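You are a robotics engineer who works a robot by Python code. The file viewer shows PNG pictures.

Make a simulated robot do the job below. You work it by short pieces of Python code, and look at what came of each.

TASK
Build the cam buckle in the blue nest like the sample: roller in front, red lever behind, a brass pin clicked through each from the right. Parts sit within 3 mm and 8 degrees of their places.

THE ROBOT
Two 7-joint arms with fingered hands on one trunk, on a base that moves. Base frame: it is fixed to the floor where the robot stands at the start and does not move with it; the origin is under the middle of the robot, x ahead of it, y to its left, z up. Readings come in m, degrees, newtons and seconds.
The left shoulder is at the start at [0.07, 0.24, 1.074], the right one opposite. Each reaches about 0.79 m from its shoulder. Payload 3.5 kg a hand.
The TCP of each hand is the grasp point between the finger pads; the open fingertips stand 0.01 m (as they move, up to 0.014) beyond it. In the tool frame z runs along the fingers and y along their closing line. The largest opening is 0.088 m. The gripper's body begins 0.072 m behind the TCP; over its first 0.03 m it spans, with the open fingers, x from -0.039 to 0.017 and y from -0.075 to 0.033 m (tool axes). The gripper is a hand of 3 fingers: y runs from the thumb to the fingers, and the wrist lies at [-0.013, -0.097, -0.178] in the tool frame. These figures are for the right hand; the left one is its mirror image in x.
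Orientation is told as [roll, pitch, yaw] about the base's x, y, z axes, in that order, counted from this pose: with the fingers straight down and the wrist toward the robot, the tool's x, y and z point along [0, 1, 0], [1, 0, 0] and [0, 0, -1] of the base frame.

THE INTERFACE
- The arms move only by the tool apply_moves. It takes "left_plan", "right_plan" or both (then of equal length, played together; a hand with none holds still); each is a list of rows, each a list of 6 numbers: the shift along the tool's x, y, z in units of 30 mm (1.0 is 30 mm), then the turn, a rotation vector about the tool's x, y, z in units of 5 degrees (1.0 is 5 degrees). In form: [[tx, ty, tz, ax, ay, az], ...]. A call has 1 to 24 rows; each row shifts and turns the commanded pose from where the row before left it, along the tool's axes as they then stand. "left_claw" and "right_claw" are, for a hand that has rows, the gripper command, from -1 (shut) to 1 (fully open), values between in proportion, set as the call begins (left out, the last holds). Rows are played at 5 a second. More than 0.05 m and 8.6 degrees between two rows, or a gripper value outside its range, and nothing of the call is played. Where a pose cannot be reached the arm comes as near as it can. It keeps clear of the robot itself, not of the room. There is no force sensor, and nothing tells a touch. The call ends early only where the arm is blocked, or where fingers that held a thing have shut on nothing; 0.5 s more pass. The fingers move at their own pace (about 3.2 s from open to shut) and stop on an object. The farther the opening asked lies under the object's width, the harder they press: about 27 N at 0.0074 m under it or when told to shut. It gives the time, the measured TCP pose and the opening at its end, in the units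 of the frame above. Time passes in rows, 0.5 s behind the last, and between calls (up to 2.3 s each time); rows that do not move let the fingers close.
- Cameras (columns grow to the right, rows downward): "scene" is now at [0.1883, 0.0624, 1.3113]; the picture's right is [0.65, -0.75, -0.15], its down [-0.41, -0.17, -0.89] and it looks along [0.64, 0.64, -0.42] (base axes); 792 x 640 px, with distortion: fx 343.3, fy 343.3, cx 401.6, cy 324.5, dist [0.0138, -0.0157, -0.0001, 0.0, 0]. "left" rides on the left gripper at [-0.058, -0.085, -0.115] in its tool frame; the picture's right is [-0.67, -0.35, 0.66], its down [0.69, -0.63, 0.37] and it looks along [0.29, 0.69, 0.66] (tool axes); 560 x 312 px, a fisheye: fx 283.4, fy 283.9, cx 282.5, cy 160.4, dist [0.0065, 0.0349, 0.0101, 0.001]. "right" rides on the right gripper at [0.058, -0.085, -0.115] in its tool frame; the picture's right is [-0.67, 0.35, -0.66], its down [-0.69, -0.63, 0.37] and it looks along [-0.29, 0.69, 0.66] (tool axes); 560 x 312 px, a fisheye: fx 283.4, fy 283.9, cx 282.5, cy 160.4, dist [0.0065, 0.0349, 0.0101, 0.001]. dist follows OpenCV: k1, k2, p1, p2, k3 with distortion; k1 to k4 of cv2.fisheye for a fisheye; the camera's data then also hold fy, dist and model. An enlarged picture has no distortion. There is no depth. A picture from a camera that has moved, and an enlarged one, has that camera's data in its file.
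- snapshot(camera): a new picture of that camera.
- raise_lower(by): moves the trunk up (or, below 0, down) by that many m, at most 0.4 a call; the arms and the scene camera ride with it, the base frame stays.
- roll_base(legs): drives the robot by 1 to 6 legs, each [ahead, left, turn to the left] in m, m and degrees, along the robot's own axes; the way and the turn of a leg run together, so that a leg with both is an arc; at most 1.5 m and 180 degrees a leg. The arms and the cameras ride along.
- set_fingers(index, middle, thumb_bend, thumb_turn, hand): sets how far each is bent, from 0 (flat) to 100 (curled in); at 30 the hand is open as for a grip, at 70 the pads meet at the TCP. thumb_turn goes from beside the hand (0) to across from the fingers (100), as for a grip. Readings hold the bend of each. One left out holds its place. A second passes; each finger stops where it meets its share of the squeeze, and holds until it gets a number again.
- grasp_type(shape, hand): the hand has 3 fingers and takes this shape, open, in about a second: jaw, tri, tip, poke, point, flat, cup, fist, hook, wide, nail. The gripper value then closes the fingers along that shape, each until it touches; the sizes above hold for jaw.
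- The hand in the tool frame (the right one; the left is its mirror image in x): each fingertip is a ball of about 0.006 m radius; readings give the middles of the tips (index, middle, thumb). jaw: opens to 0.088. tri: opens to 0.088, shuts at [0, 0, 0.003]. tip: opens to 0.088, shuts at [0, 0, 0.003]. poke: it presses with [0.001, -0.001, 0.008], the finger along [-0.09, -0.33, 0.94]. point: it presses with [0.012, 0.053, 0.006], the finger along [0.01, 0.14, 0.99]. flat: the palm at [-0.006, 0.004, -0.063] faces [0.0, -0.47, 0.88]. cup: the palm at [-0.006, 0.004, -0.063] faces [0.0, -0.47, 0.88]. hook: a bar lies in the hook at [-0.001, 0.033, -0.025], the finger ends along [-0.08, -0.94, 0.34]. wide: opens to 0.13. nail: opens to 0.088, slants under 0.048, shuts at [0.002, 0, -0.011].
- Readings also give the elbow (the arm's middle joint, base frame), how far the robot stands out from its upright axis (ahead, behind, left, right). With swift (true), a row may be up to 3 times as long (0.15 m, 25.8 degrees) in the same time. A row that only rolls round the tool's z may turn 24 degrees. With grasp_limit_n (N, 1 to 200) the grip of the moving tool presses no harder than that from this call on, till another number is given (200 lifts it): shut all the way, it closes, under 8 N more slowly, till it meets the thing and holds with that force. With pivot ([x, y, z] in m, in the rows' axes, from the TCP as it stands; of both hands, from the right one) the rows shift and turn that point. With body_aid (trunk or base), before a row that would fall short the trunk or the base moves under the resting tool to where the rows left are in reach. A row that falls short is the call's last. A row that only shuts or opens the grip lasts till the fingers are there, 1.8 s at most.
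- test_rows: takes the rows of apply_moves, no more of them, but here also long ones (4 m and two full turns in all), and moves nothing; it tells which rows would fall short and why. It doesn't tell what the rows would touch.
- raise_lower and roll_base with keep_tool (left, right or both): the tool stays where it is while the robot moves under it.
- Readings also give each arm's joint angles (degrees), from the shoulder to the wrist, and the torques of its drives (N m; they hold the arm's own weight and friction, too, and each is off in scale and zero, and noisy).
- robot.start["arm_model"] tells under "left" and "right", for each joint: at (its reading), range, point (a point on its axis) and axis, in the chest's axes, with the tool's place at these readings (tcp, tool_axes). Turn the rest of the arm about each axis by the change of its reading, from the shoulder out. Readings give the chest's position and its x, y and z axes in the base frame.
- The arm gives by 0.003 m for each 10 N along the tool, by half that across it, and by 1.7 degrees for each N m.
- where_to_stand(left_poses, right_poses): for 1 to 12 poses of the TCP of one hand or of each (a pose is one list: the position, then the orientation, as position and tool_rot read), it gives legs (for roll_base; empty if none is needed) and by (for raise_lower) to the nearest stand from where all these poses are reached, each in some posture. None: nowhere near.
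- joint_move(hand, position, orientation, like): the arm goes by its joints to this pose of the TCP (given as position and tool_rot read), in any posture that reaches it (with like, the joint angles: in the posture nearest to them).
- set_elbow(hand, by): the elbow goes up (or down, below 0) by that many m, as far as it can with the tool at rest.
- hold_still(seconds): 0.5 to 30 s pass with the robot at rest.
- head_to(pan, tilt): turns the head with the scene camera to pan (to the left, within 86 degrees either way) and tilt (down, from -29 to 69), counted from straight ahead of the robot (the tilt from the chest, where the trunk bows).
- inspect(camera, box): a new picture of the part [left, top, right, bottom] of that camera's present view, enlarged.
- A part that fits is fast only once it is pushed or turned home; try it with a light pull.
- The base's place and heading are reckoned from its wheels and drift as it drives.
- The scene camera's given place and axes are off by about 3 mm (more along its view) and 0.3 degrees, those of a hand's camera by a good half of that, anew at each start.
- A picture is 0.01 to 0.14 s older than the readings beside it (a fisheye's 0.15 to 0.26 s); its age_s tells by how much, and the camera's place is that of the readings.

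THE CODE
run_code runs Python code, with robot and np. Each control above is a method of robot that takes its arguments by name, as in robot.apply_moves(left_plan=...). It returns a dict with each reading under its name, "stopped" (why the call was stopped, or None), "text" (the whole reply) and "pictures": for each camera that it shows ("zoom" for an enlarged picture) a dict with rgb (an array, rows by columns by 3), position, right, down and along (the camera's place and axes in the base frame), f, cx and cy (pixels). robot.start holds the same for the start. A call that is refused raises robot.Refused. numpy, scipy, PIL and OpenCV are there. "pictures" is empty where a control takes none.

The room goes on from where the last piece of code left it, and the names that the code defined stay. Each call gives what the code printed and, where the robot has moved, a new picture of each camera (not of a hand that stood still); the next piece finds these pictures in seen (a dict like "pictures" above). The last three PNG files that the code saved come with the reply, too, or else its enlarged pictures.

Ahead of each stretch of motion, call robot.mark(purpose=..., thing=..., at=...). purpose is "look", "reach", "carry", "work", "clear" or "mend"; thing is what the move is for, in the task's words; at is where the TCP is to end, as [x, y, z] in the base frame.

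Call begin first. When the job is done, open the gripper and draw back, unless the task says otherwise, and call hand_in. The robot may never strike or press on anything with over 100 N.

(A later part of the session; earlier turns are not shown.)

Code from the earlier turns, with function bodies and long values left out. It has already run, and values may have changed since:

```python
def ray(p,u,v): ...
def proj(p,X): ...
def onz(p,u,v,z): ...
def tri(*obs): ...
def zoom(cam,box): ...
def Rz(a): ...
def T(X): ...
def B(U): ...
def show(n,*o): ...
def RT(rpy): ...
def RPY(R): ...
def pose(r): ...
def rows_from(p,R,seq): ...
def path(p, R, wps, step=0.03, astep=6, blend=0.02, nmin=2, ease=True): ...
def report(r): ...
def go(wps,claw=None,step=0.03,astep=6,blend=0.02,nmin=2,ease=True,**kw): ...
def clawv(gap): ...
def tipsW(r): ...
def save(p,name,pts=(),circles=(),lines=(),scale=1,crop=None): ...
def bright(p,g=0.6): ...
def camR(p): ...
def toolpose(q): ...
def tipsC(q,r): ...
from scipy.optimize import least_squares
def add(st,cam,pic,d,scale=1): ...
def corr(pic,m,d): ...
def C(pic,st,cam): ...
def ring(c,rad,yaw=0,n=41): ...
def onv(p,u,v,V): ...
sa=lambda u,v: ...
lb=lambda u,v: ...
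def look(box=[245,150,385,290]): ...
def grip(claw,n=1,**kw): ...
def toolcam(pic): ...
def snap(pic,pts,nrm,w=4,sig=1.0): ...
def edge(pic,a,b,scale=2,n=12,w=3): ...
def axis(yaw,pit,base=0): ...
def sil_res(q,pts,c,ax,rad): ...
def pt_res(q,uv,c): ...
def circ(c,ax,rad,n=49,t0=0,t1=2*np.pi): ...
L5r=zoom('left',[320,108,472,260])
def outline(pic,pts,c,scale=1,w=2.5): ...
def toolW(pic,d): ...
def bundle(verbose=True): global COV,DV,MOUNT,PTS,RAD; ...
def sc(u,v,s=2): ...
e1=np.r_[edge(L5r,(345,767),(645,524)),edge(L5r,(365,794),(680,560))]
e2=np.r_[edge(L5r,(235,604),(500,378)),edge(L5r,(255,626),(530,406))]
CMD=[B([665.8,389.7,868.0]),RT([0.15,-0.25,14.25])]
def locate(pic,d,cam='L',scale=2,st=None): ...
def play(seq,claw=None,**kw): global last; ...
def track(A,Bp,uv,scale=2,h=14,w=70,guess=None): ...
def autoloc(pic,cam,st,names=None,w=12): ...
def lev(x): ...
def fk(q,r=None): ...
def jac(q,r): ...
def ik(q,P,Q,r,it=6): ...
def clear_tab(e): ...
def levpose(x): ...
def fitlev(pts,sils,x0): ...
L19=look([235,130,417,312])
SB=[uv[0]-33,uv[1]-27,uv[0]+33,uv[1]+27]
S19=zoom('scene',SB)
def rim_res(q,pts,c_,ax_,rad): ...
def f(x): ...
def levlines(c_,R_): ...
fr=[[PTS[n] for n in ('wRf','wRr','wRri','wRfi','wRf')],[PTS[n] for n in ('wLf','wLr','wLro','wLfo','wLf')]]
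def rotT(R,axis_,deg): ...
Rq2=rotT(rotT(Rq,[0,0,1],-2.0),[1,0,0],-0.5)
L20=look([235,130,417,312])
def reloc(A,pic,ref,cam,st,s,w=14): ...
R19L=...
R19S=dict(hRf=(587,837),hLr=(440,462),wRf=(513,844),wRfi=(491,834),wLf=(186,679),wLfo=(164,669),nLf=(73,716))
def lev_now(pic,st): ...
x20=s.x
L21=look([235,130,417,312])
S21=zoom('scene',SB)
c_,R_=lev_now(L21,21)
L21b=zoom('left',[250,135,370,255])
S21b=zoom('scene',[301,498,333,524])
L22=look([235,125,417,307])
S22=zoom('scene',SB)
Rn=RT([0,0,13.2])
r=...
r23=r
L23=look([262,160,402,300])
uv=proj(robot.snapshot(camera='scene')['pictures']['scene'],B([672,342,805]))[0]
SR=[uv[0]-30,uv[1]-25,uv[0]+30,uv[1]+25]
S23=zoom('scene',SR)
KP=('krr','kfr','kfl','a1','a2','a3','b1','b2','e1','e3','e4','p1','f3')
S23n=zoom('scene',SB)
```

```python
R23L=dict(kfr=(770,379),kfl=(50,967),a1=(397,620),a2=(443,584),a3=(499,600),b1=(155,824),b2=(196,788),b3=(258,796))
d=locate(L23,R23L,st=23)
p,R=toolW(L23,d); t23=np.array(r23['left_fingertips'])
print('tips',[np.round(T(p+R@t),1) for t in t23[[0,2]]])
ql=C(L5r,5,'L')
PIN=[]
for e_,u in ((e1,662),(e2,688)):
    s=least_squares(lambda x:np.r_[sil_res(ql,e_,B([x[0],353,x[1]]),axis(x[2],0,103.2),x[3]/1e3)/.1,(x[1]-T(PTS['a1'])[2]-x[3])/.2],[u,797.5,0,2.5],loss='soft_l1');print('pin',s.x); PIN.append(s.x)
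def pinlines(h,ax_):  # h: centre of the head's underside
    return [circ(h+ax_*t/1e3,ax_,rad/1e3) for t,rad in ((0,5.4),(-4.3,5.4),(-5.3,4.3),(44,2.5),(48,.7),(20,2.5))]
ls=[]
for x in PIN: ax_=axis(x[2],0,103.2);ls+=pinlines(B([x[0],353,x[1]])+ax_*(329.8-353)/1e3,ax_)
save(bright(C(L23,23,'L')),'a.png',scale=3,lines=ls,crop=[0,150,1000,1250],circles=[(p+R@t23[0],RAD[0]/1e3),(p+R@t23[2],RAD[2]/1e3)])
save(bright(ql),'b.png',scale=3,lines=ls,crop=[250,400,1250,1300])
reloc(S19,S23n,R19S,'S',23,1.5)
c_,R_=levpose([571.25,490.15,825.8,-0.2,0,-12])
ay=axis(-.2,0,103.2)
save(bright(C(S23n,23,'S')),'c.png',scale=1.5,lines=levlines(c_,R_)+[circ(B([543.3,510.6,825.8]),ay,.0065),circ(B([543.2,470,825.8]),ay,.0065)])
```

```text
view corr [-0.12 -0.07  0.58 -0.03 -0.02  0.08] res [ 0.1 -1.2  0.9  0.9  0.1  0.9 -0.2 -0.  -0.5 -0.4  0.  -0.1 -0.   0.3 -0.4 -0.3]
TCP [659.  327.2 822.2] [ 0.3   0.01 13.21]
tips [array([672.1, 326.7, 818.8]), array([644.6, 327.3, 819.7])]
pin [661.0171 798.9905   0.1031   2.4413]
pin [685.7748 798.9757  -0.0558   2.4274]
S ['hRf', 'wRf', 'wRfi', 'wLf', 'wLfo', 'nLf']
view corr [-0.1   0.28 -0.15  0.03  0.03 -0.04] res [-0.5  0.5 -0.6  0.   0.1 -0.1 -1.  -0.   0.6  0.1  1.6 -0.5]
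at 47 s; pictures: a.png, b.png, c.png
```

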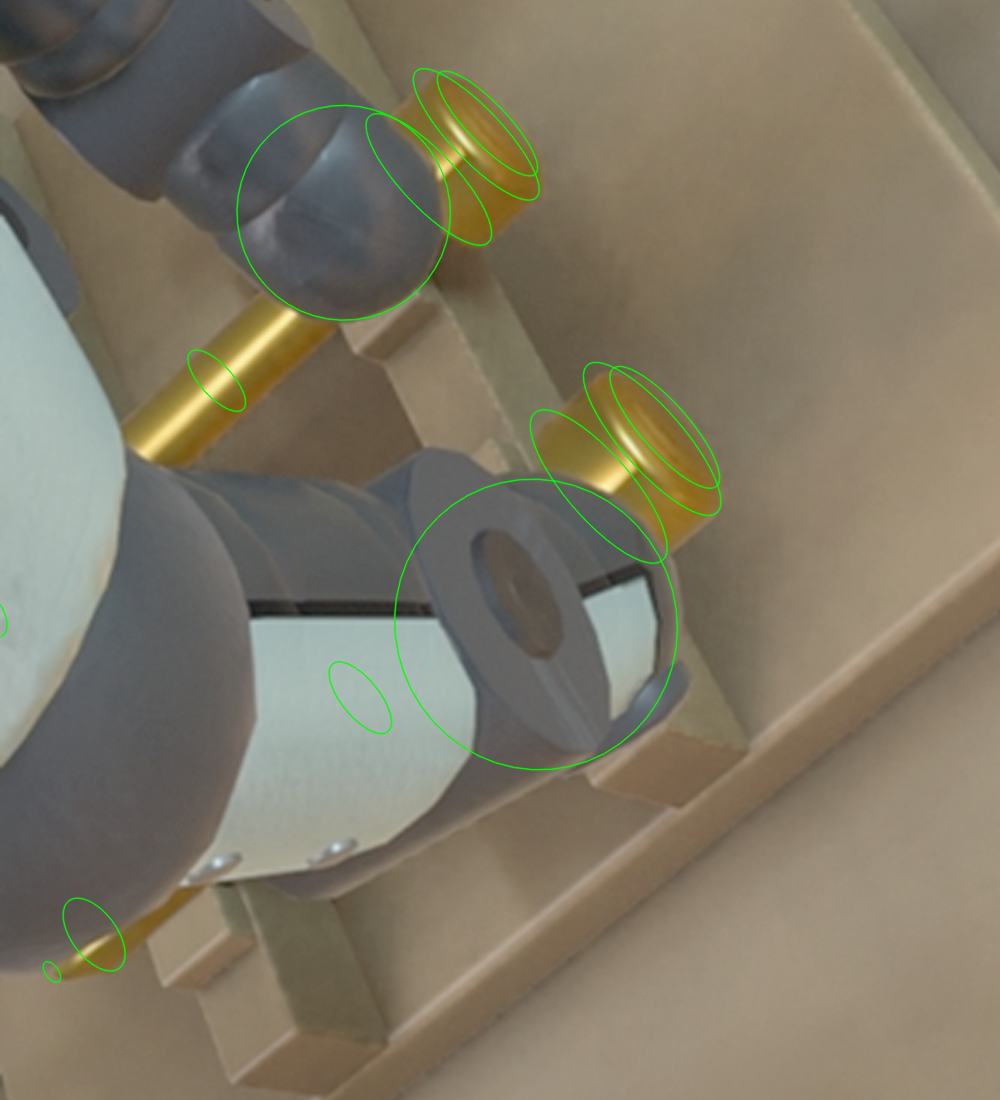

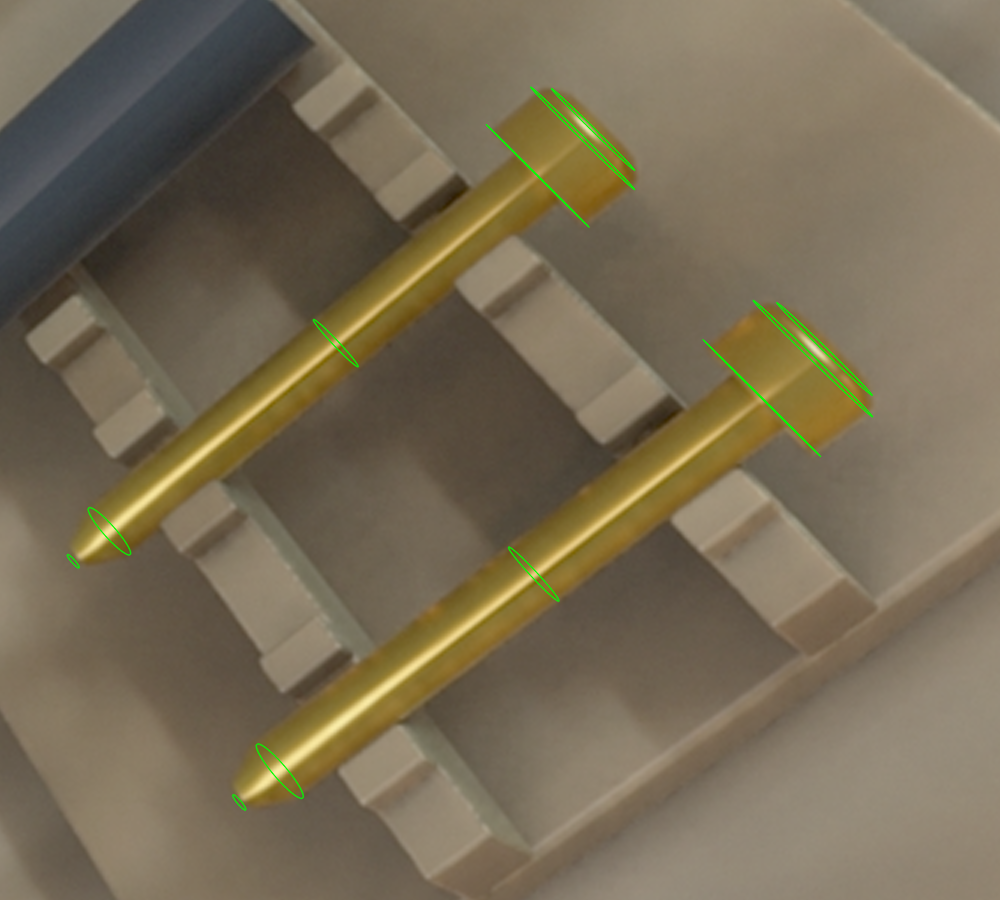

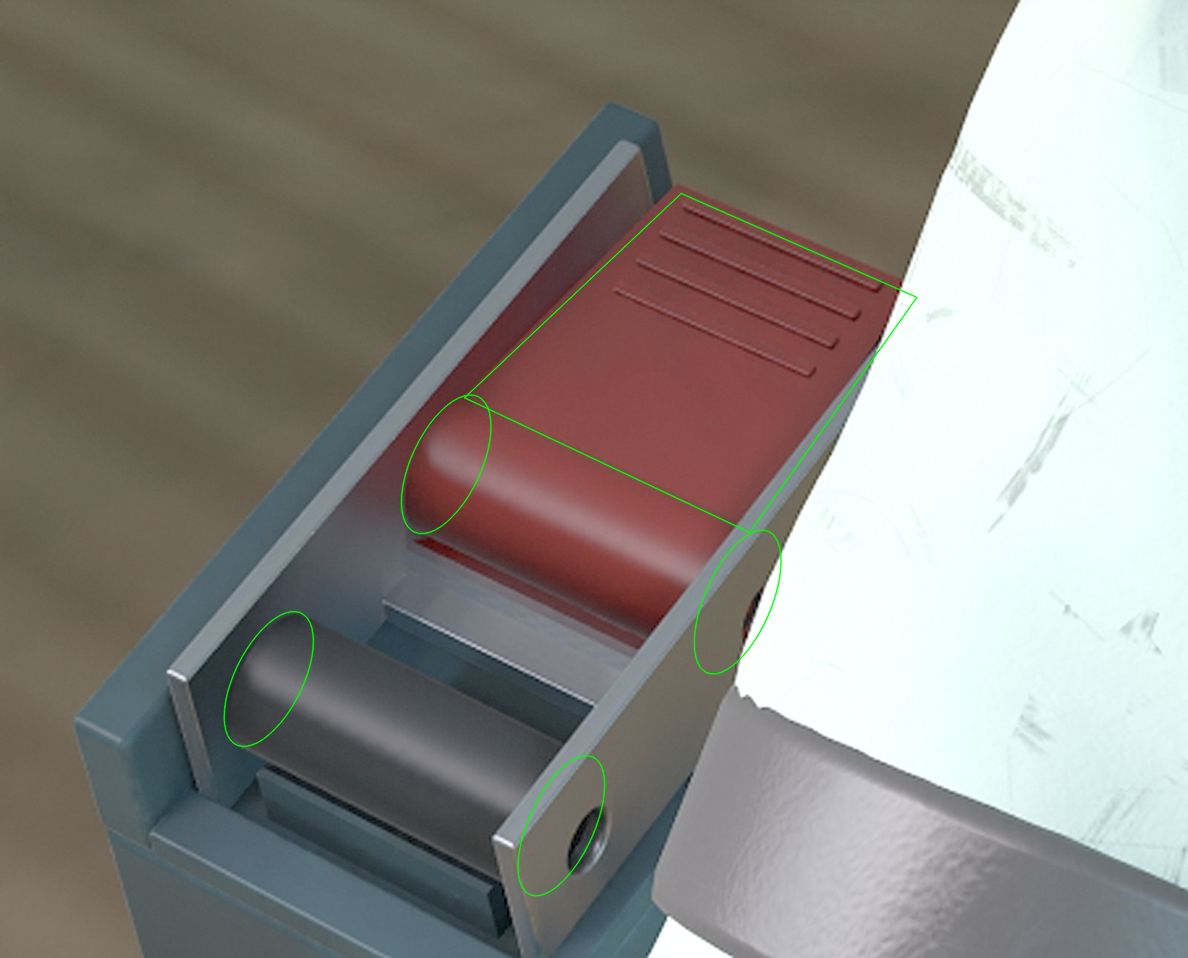

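```python
r=go([(CMD[0]+B([2.3,0.1,-8]),Rn),(CMD[0]+B([2.3,0.1,-20.4]),Rn)],step=0.009,blend=0.004); r24=r
L24=look([262,160,402,300])
d=reloc(L23,L24,R23L,'L',24,2)
p,R=toolW(L24,d); print('tips',[np.round(T(p+R@t),1) for t in t23[[0,2]]])
save(bright(C(L24,24,'L')),'a.png',scale=2,lines=ls,pts=[PTS[n] for n in KP],circles=[(p+R@t23[0],RAD[0]/1e3),(p+R@t23[2],RAD[2]/1e3)])
```

```text
t 47.7 stopped None | meas [662.9 328.7 799.2] [0.4, 0.2, 13.0] | cmd [663.3 327.4 799.6] [ 0.   0.  13.2]
 gap 0.0141 bend [63.0, 93.0, 64.0, 100.0] tips [[-0.0005, 0.0131, 0.0034], [0.0066, -0.0032, -0.0393], [0.0001, -0.0144, 0.0025]]
 q [17.2, 14.9, 22.4, 104.9, 41.9, -97.7, 28.8] tau [7.3, 4.59, 1.14, 5.02, 0.12, 0.4, -0.04] elbow [302. 329. 868.] chest [0.095, 0.0695, 1.1524]
cam-derived TCP [662.4 328.  799.8] [ 0.34  0.15 12.99]
L ['kfr', 'b2', 'b3']
view corr [-0.28 -0.65  0.13  0.01  0.02 -0.02] res [ 0.6  0.1  0.3 -0.3 -0.9  0.2]
TCP [661.9 327.4 799.9] [ 0.35  0.16 12.96]
tips [array([675. , 326.9, 796.5]), array([647.5, 327.6, 797.5])]
at 48 s; pictures: scene, left, a.png
```

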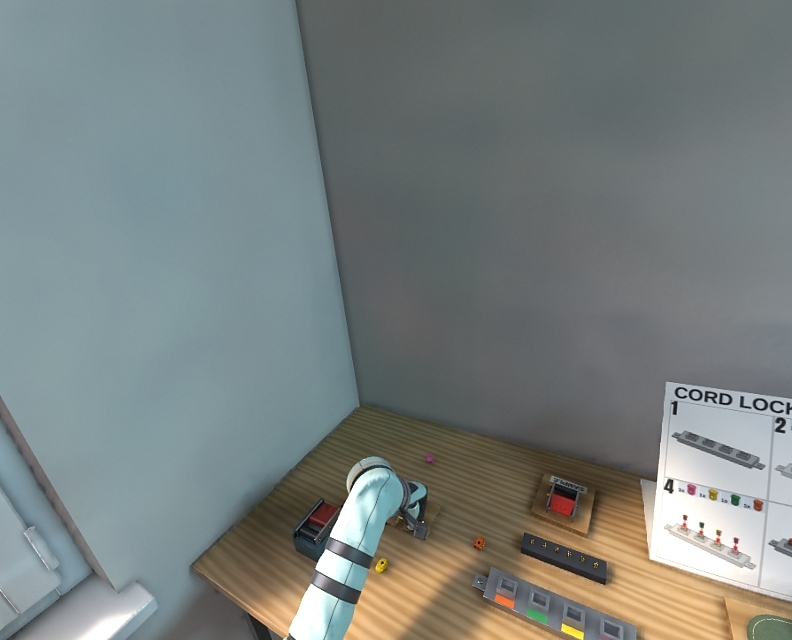

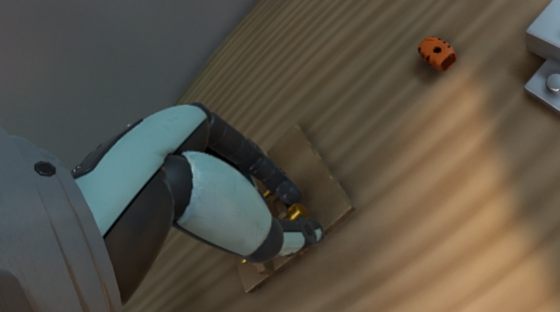

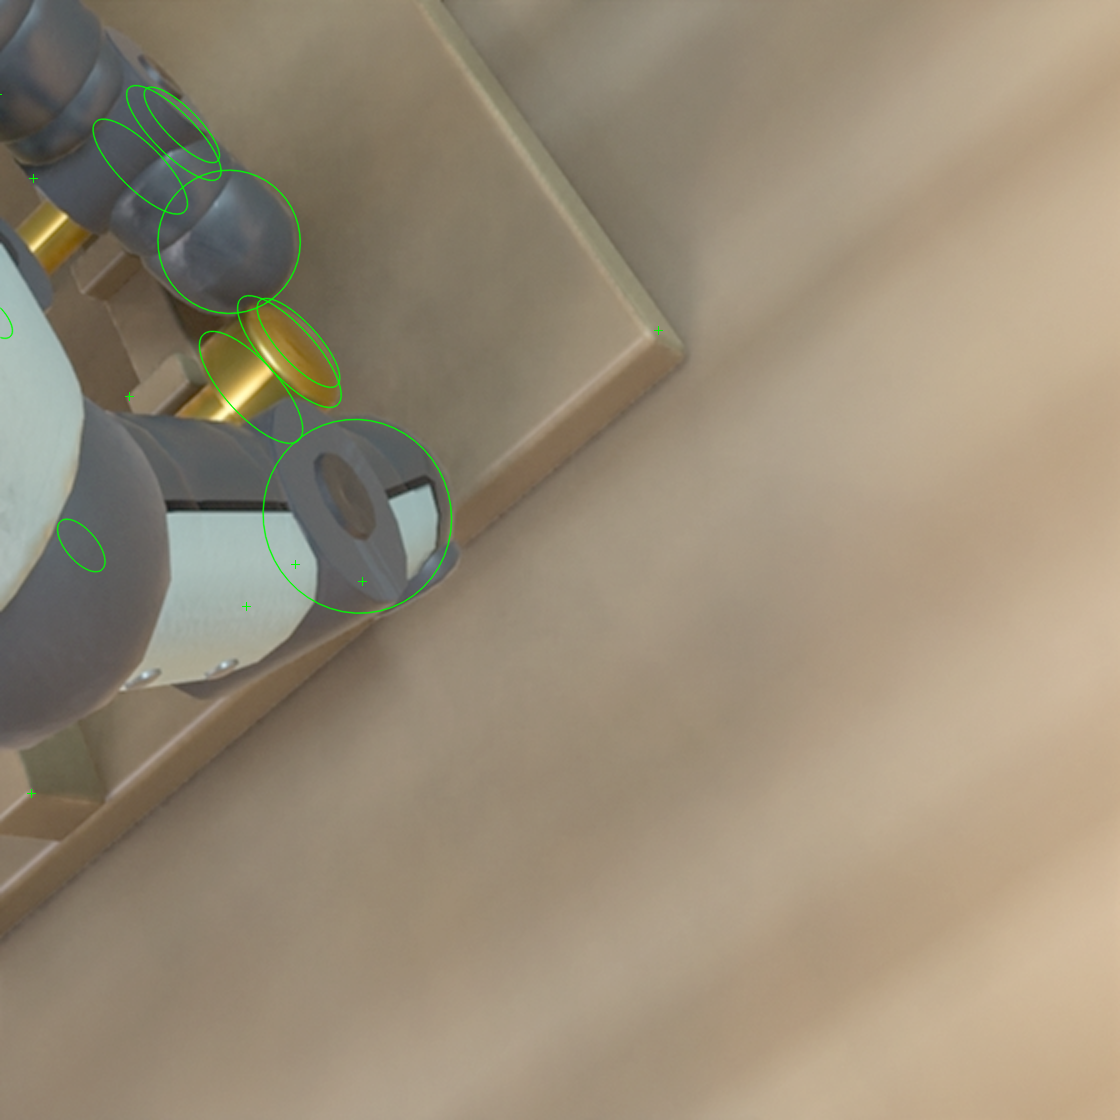

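```python
L24w=zoom('left',[200,118,385,303])
save(bright(C(L24w,24,'L')),'a.png',scale=2,pts=[PTS[n] for n in KP])
S24=zoom('scene',SR);save(bright(C(S24,23,'S')),'b.png',scale=1.5,pts=[PTS[n] for n in KP],circles=[(p+R@t23[0],RAD[0]/1e3),(p+R@t23[2],RAD[2]/1e3)])
```

```text
at 48 s; pictures: a.png, b.png
```

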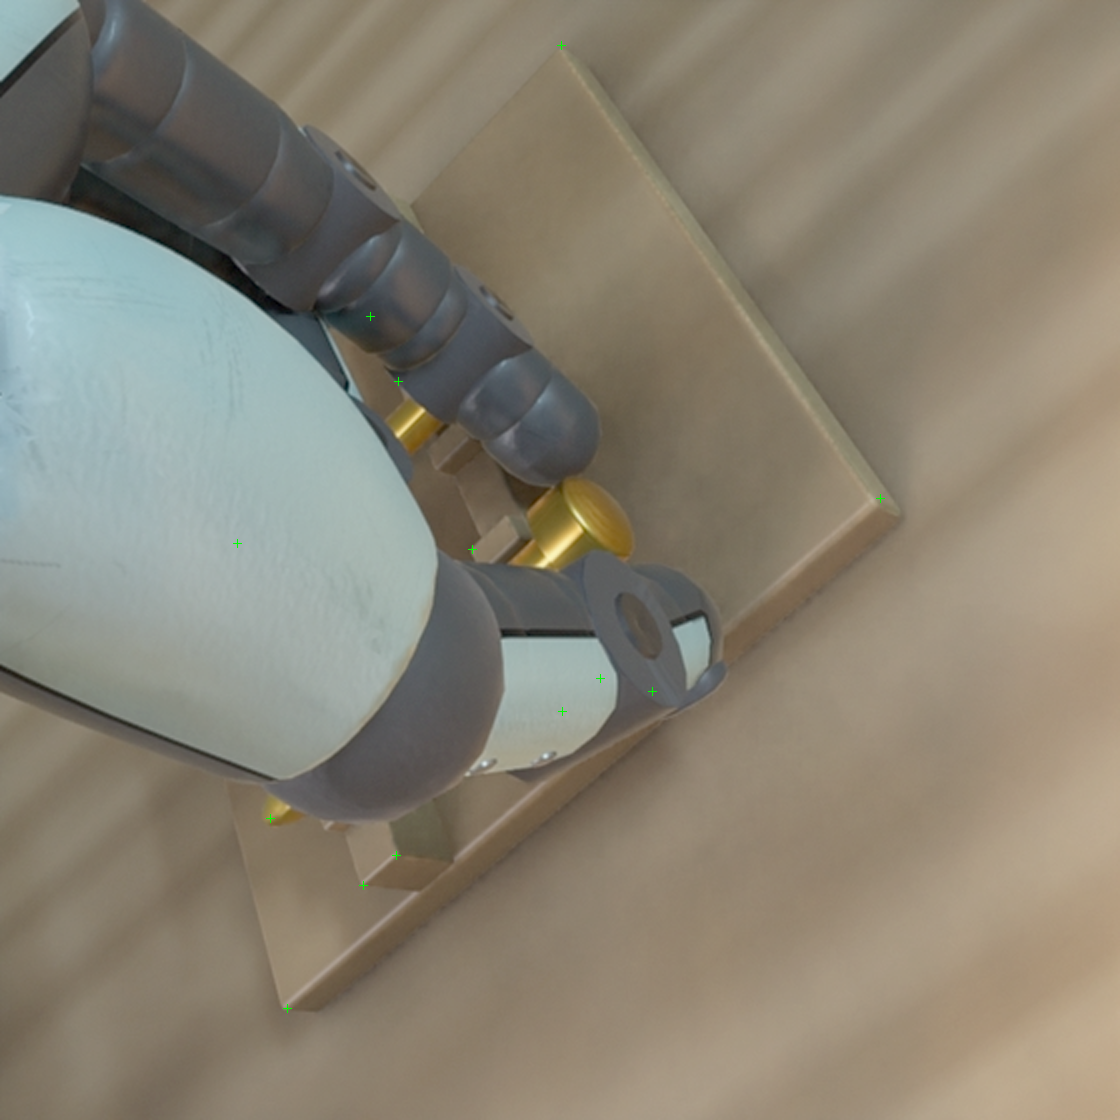

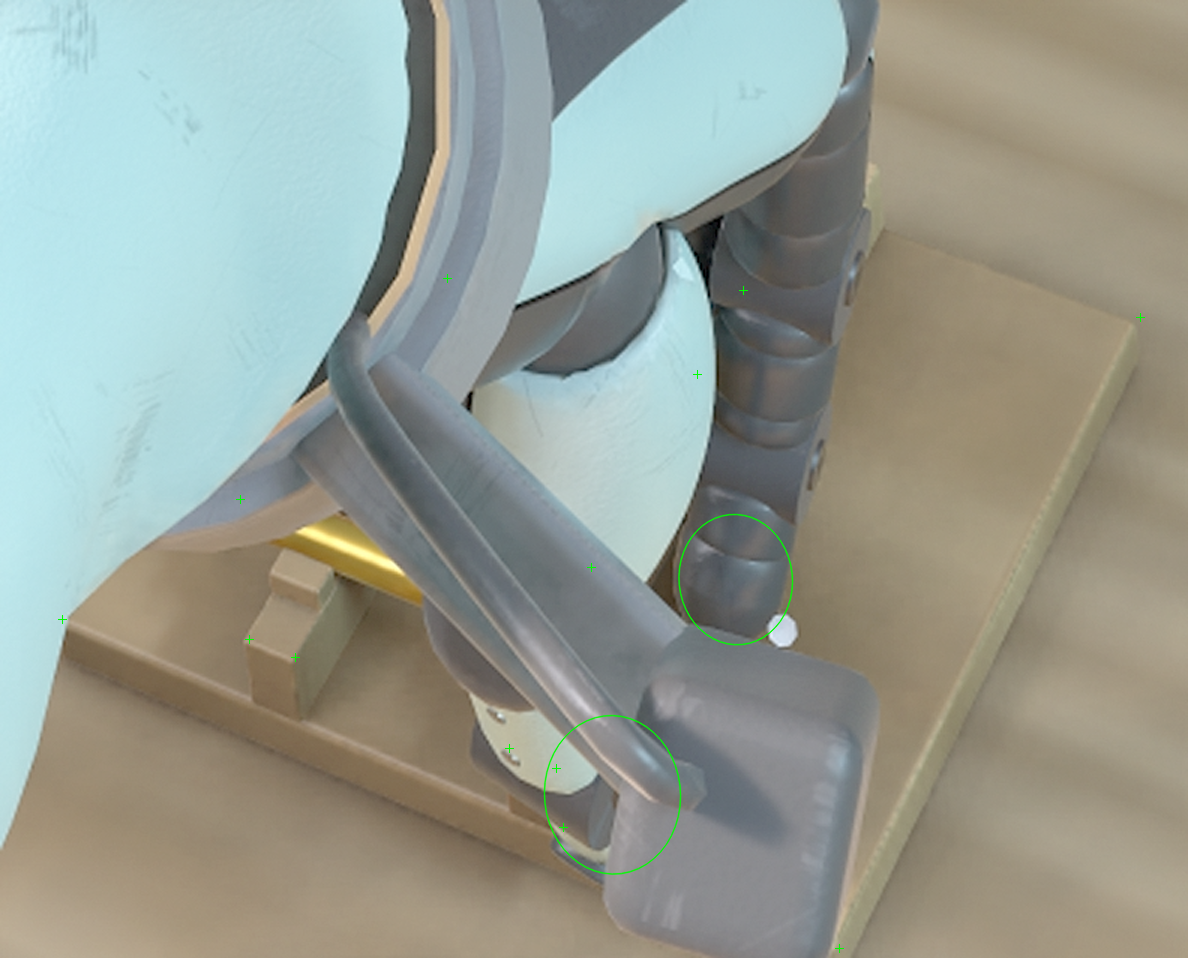

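```python
R24W=dict(krr=(563,46),kfr=(879,497),kfl=(285,1006),b1=(364,885),b2=(397,854),b3=(454,861),e4=(471,549))
d=locate(L24w,R24W,st=24)
p,R=toolW(L24w,d); tp=np.array([T(p+R@t) for t in t23[[0,2]]]); print(tp)
dz=798.6-tp[:,2].mean(); du=661.0-(tp[0,0]-5.85+tp[1,0]+6.8)/2; print(du,dz)
r=play([(CMD[0]+B([du,0,dz]),Rn)]*2,claw=-1,grasp_limit_n=7); r25=r
L25=look([200,118,385,303]); d=reloc(L24w,L25,R24W,'L',25,2)
L25b=zoom('left',[235,180,335,280])
p,R=toolW(L25,d);t25=np.array(r['left_fingertips']);print([T(p+R@t) for t in t25[[0,2]]])
save(bright(C(L25b,25,'L')),'a.png',scale=2,lines=ls[:6])
```

```text
view corr [-0.3  -0.61  0.16 -0.02 -0.01  0.01] res [-0.8 -0.3  0.5  0.5  0.8  0.7 -0.5 -0.3 -0.2  0.2 -0.5 -0.5  0.7 -0.3]
TCP [661.9 327.5 800. ] [ 0.32  0.14 12.99]
[[675.0207 326.9483 796.543 ]
 [647.5253 327.6424 797.5131]]
-0.7479629675361821 1.5719204986301065
t 48.8 stopped None | meas [662.2 328.3 800.8] [0.3, 0.2, 13.0] | cmd [662.6 327.4 801.2] [ 0.   0.  13.2]
 gap 0.0045 bend [66.0, 94.0, 69.0, 100.0] tips [[-0.0022, 0.0089, 0.0028], [0.0073, -0.0036, -0.0409], [0.0002, -0.0092, 0.0031]]
 q [17.1, 14.9, 22.5, 105.3, 42.1, -98.1, 29.0] tau [7.3, 4.07, 0.82, 5.07, 0.06, 0.4, -0.02] elbow [300. 330. 869.] chest [0.095, 0.0695, 1.1524]
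cam-derived TCP [661.2 327.9 802.7] [ 0.27  0.07 12.99]
L ['krr', 'kfr', 'kfl', 'b1', 'b2', 'b3']
view corr [ 0.21 -0.54 -0.57 -0.03 -0.02  0.  ] res [-0.9 -0.1  0.5  0.5  0.8  0.5 -0.  -0.6  1.  -0.9 -1.5  0.4]
TCP [661.3 327.3 802.1] [ 0.23  0.06 13.  ]
[array([670.1641, 325.0453, 799.2609]), array([652.0724, 327.5101, 798.989 ])]
at 49 s; pictures: scene, left, a.png
```

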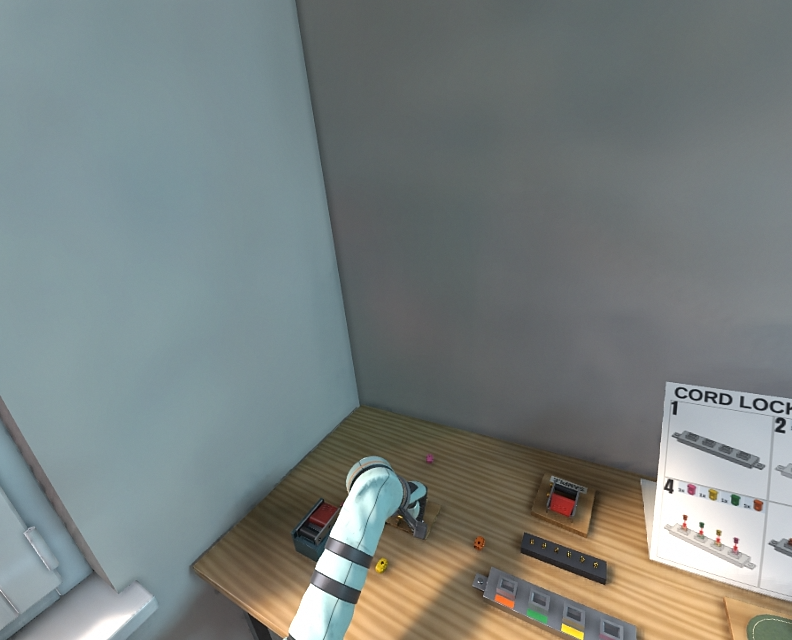

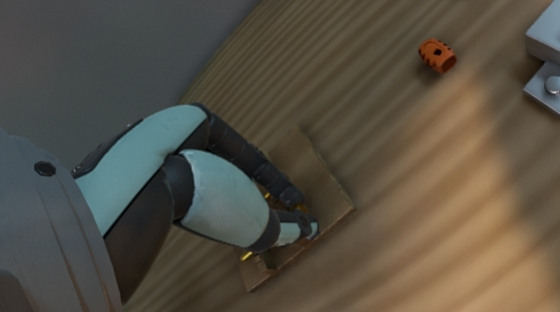

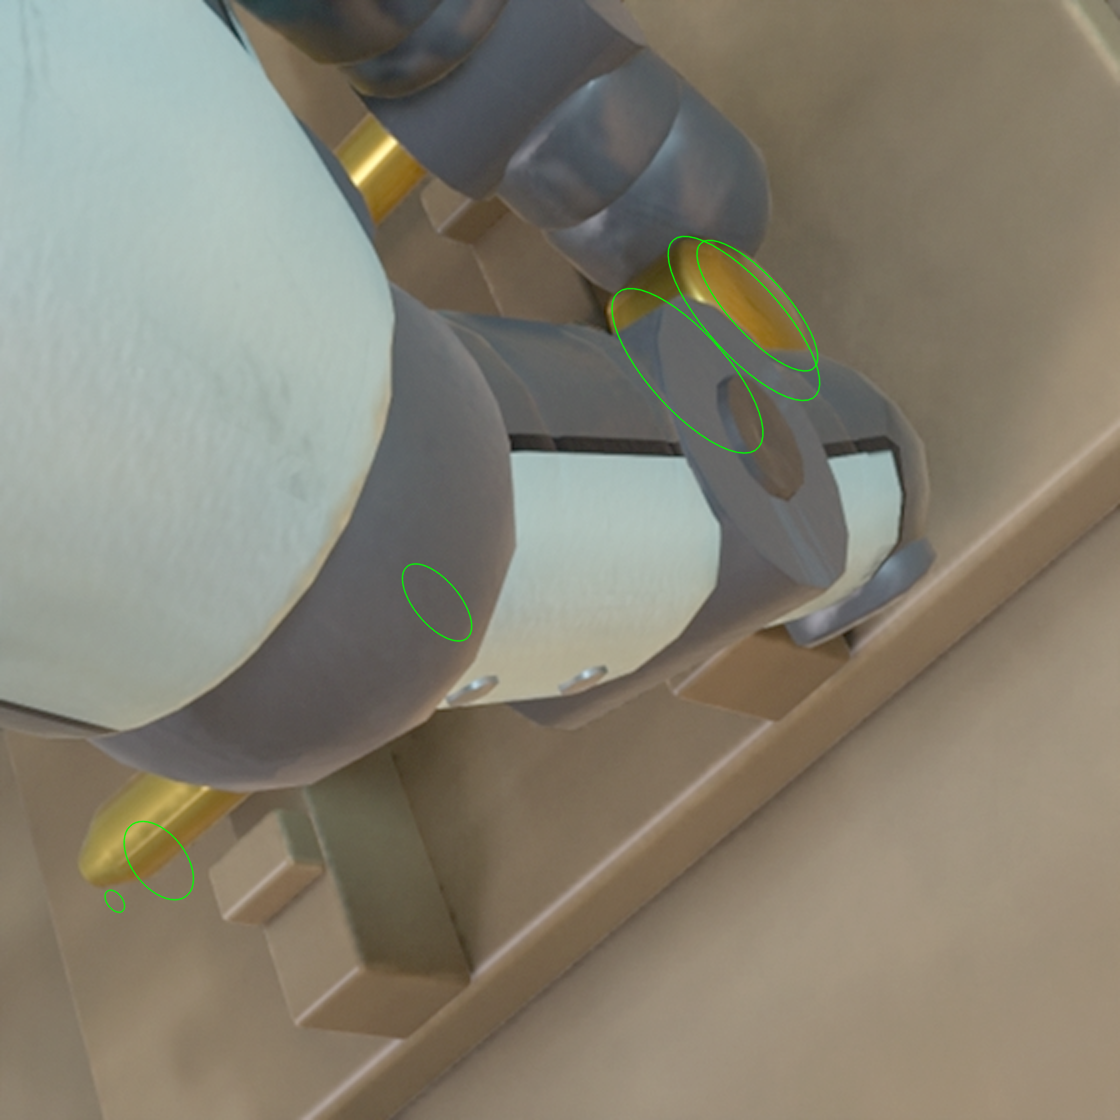

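```python
robot.mark(purpose='carry',thing='brass pin',at=list(B([543,412,829])))
r=go([(CMD[0]+B([0,0,8]),Rn)],step=0.005); r26=r
L26=look([200,118,385,303]); d=reloc(L24w,L26,R24W,'L',26,2)
L26b=zoom('left',[235,180,335,280]);S26=zoom('scene',SR)
save(bright(C(L26b,26,'L')),'a.png',scale=2);save(bright(S26),'b.png',scale=1.5)
```

```text
t 49.7 stopped None | meas [662.3 328.  809.1] [0.3, 0.2, 13.1] | cmd [662.6 327.4 809.2] [ 0.   0.  13.2]
 gap 0.003 bend [66.0, 99.0, 70.0, 100.0] tips [[-0.0005, 0.0092, 0.0038], [0.0075, -0.0033, -0.047], [-0.0002, -0.0084, 0.002]]
 q [17.7, 14.9, 22.9, 106.3, 43.0, -100.3, 29.8] tau [8.04, 4.91, 1.03, 4.89, 0.15, 0.35, -0.04] elbow [305. 329. 869.] chest [0.0951, 0.0695, 1.1524]
cam-derived TCP [661.3 328.1 809.8] [ 0.22  0.1  13.  ]
L ['krr', 'kfr', 'kfl', 'b1', 'b2', 'b3']
view corr [-0.23 -0.96 -0.21 -0.02  0.   -0.  ] res [-0.6 -0.1  0.9  0.4  0.4  0.6 -0.2 -0.8  0.6 -0.2 -1.1 -0. ]
TCP [660.8 327.2 809.5] [ 0.19  0.11 13.  ]
at 50 s; pictures: scene, left, a.png, b.png
```

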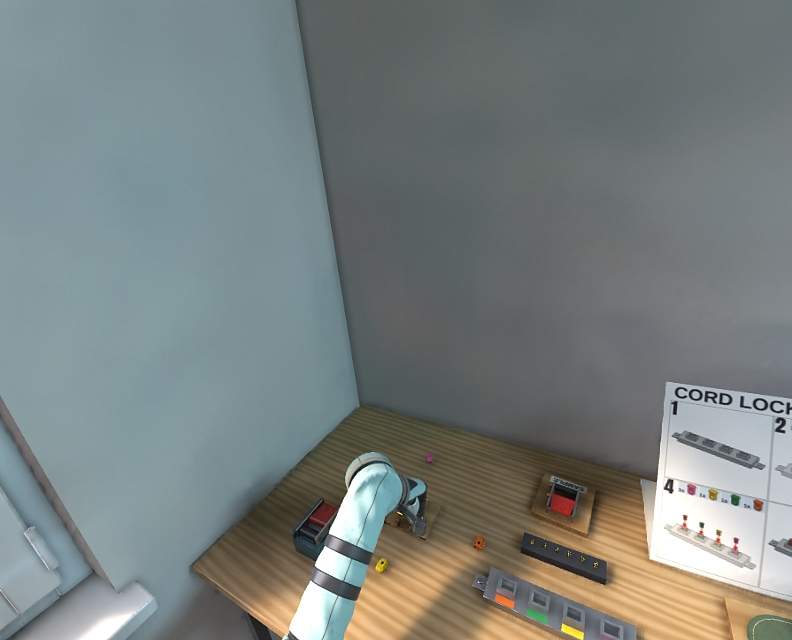

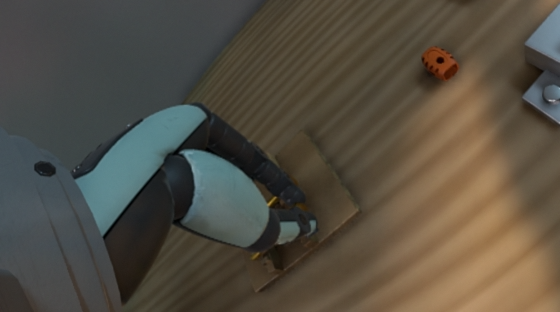

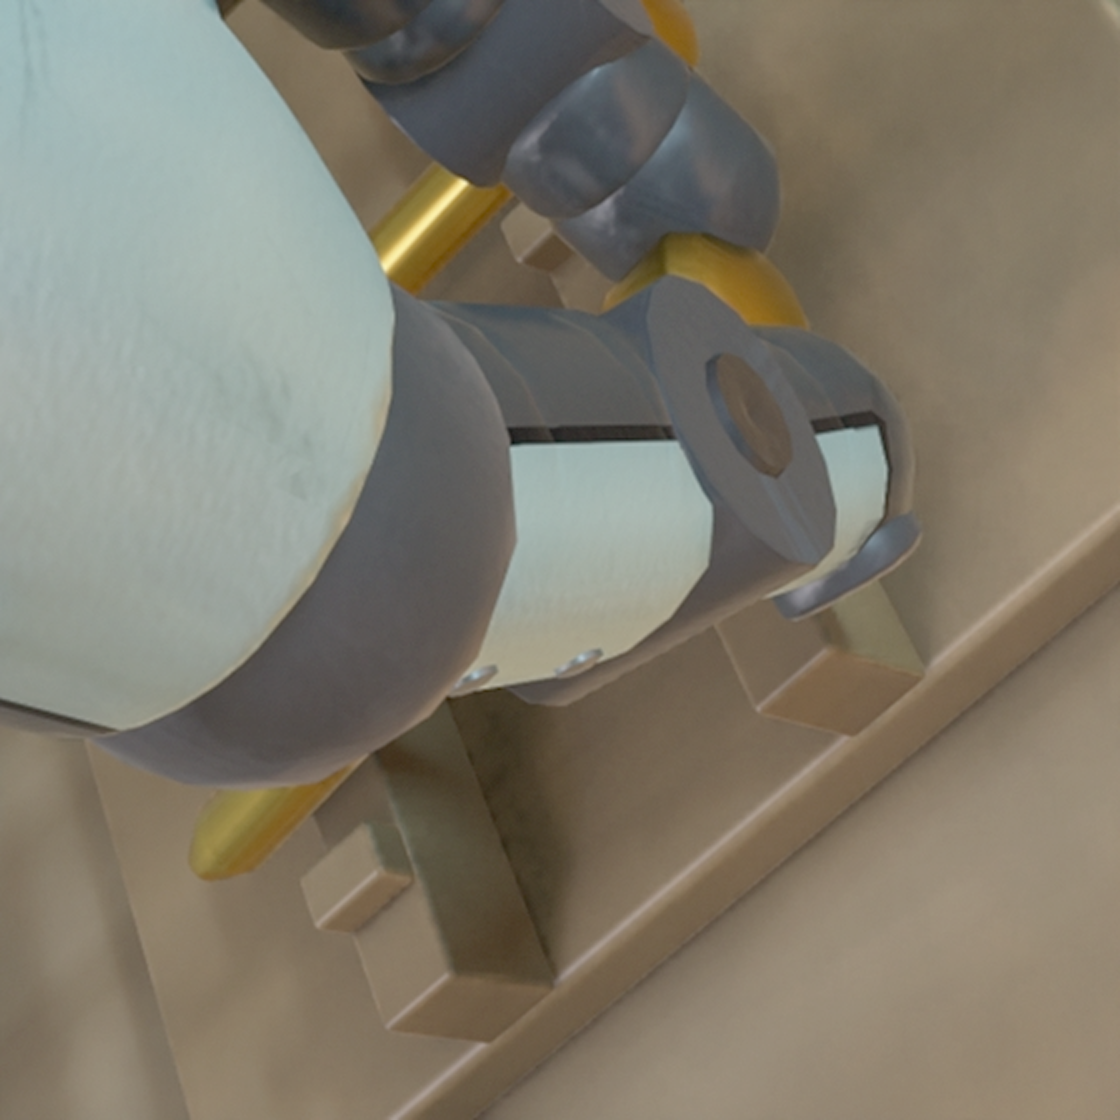

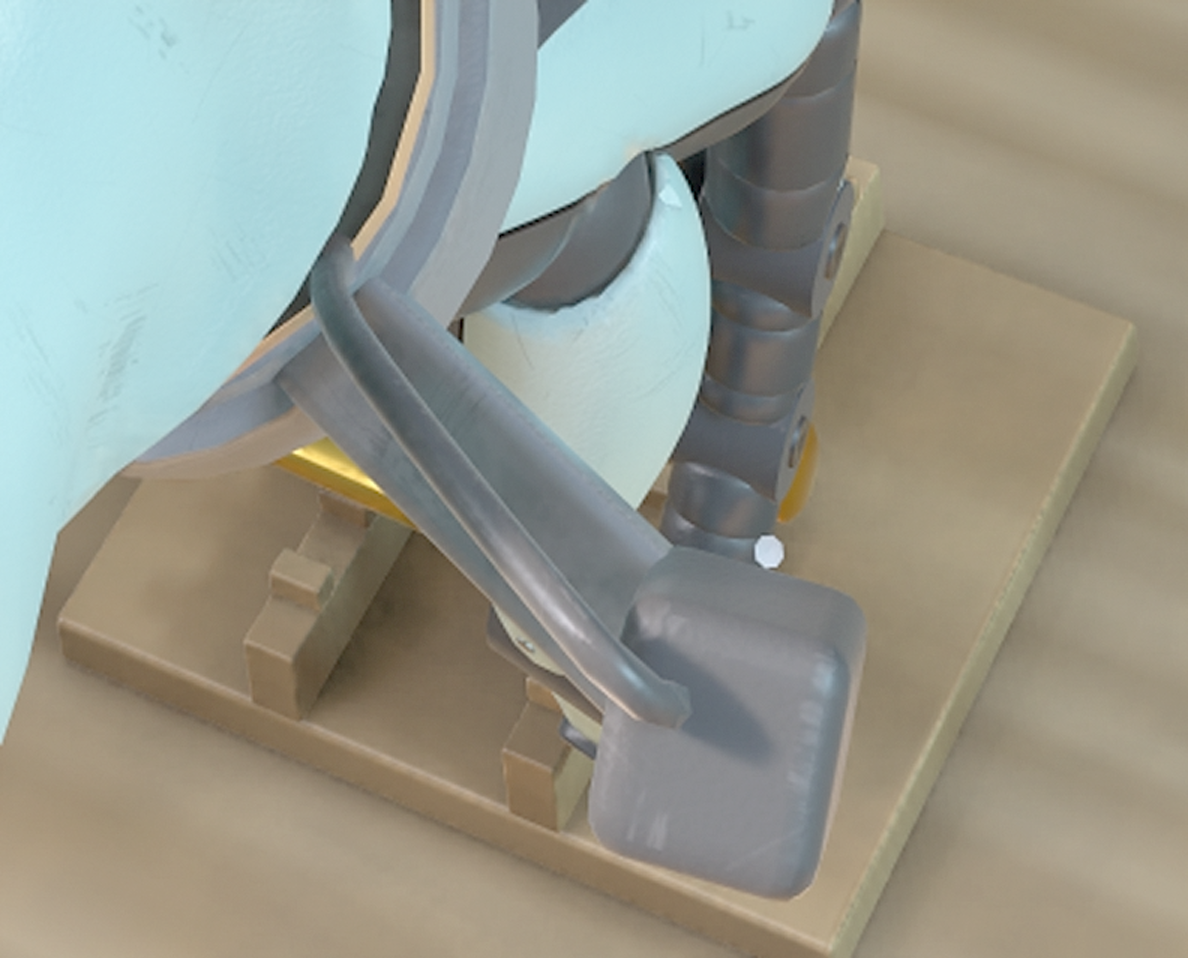

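```python
ds=locate(S26,dict(kfl=(59,622),b1=(245,641),b2=(292,659),a1=(502,753),a3=(558,830),krr=(1136,322)),'S',1.5,26)
q1=C(L26b,26,'L');q2=C(S26,26,'S')
p,R=toolW(L26,DV[(26,'L')])
hc=p+R@np.array([-0.0002,0.0005,0.003])
eS=edge(S26,(285,465),(400,520),1.5,n=8,w=2)
eL=edge(L26b,(265,858),(345,778),n=8,w=2)
def fpin(x):
    ax_=axis(x[3],x[4],103.2);h=B(x[:3])
    return np.r_[(x[:3]-T(hc))/.7,pt_res(q1,sc(201,868),h+ax_*.0497)/.2,sil_res(q2,eS,h,ax_,.00245)/.3,sil_res(q1,eL,h,ax_,.00245)/.3]
s=least_squares(fpin,np.r_[T(hc),-7,-7],loss='soft_l1');print(s.x,np.std(s.fun));x=s.x
ax_=axis(x[3],x[4],103.2);h=B(x[:3]);print('over left rail',T(h+ax_*.040),T(h+ax_*.043),'tip',T(h+ax_*.05))
save(bright(q1),'a.png',scale=2,lines=pinlines(h+ax_*.0025,ax_));save(bright(q2),'b.png',scale=1.5,lines=pinlines(h+ax_*.0025,ax_)+[circ(h+ax_*.035,ax_,.0025)])
print(T(PTS['e4']),T(PTS['b1']))
```

```text
view corr [-0.08 -0.25  0.28 -0.   -0.02  0.02] res [-0.9 -0.6  0.   0.5 -1.   0.9  1.5 -1.   0.4  0.3  0.1 -0.1]
[660.168  327.0125 805.9351  -2.8851  -6.7305] 0.7978692866253915
over left rail [662.1675 366.6865 801.2471] [662.3174 369.662  800.8955] tip [662.6673 376.605  800.0751]
[668.4726 340.0893 799.072 ] [648.6662 369.8418 796.5358]
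at 50 s; pictures: a.png, b.png
```

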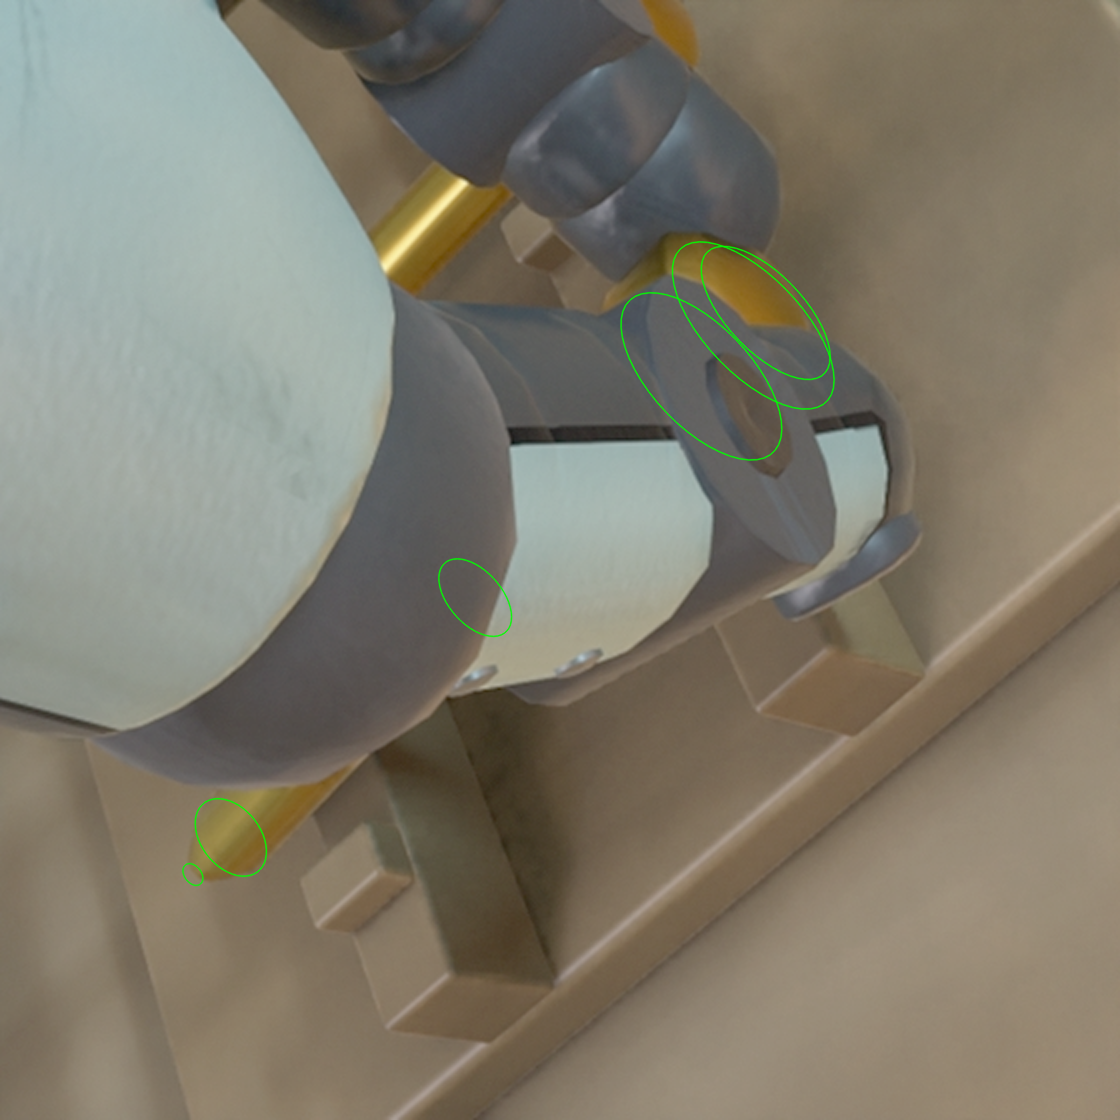

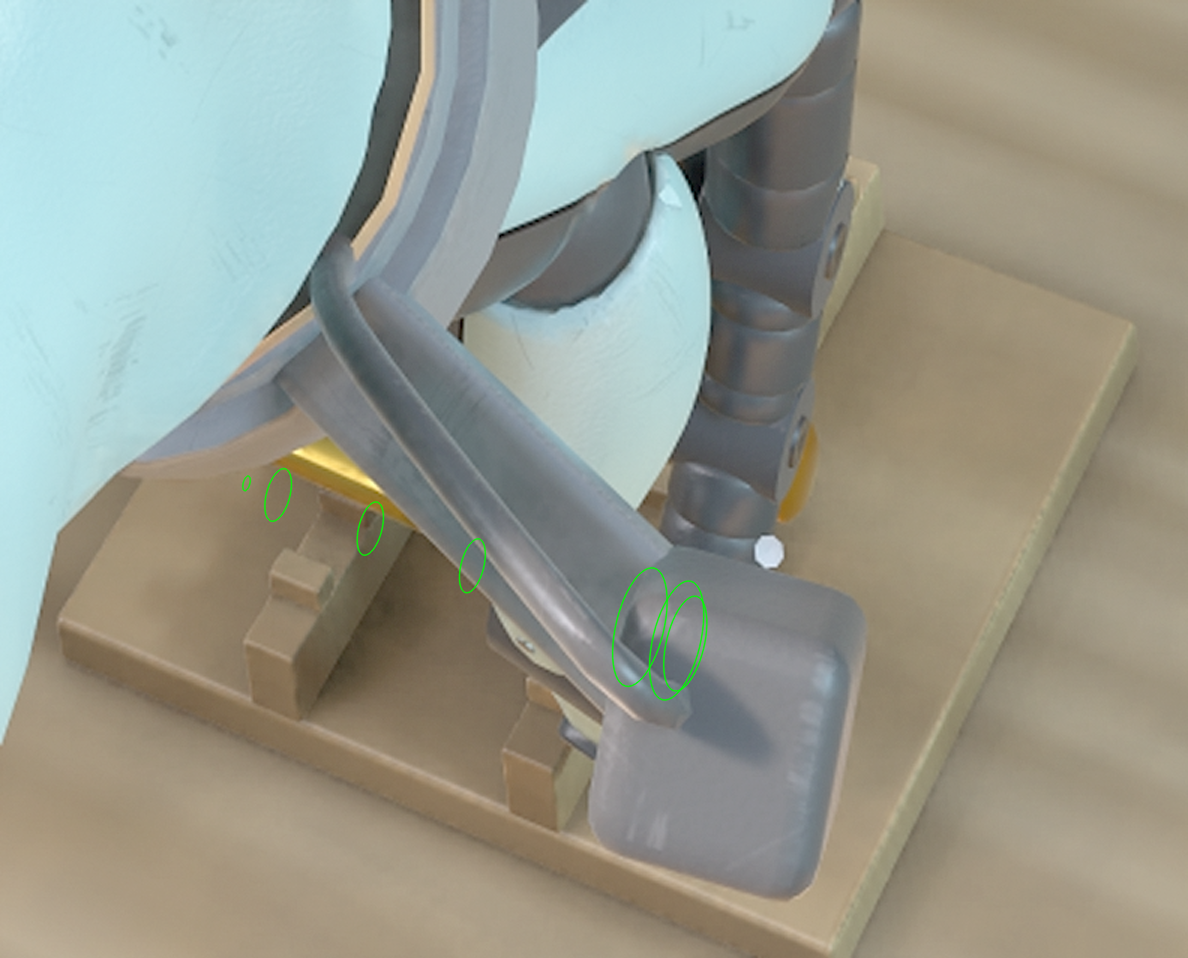

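```python
def ssil(q,pts,c,ax,rad,sg):
    out=[]
    for u in pts:
        o,d=ray(q,*u); n=np.cross(d,ax);n/=np.linalg.norm(n)
        if n[2]<0:n=-n
        out.append(n@(c-o)-sg*rad)   # sg=+1: lower/near edge
    return np.array(out)*1000
def fpin(x):
    ax_=axis(x[3],x[4],103.2);h=B(x[:3])
    return np.r_[(x[:3]-T(hc))/.7,pt_res(q1,sc(203,868),h+ax_*.0495)/.2,ssil(q2,eS,h,ax_,.00245,1)/.3,ssil(q1,eL,h,ax_,.00245,1)/.3]
s=least_squares(fpin,np.r_[T(hc),-10,-7],loss='soft_l1');print(s.x,np.std(s.fun));x=s.x
ax_=axis(x[3],x[4],103.2);h=B(x[:3]);print('over left rail',T(h+ax_*.040),T(h+ax_*.043),'tip',T(h+ax_*.05))
save(bright(q1),'a.png',scale=2,lines=pinlines(h+ax_*.0025,ax_));save(bright(q2),'b.png',scale=1.5,lines=pinlines(h+ax_*.0025,ax_)+[circ(h+ax_*.035,ax_,.0025)])
```

```text
[671.7232 333.3018 806.9938   6.4782 -14.8199] 6.742445105995404
over left rail [667.3604 371.7243 796.7625] [667.0332 374.6059 795.9952] tip [666.2697 381.3299 794.2047]
at 50 s; pictures: a.png, b.png
```

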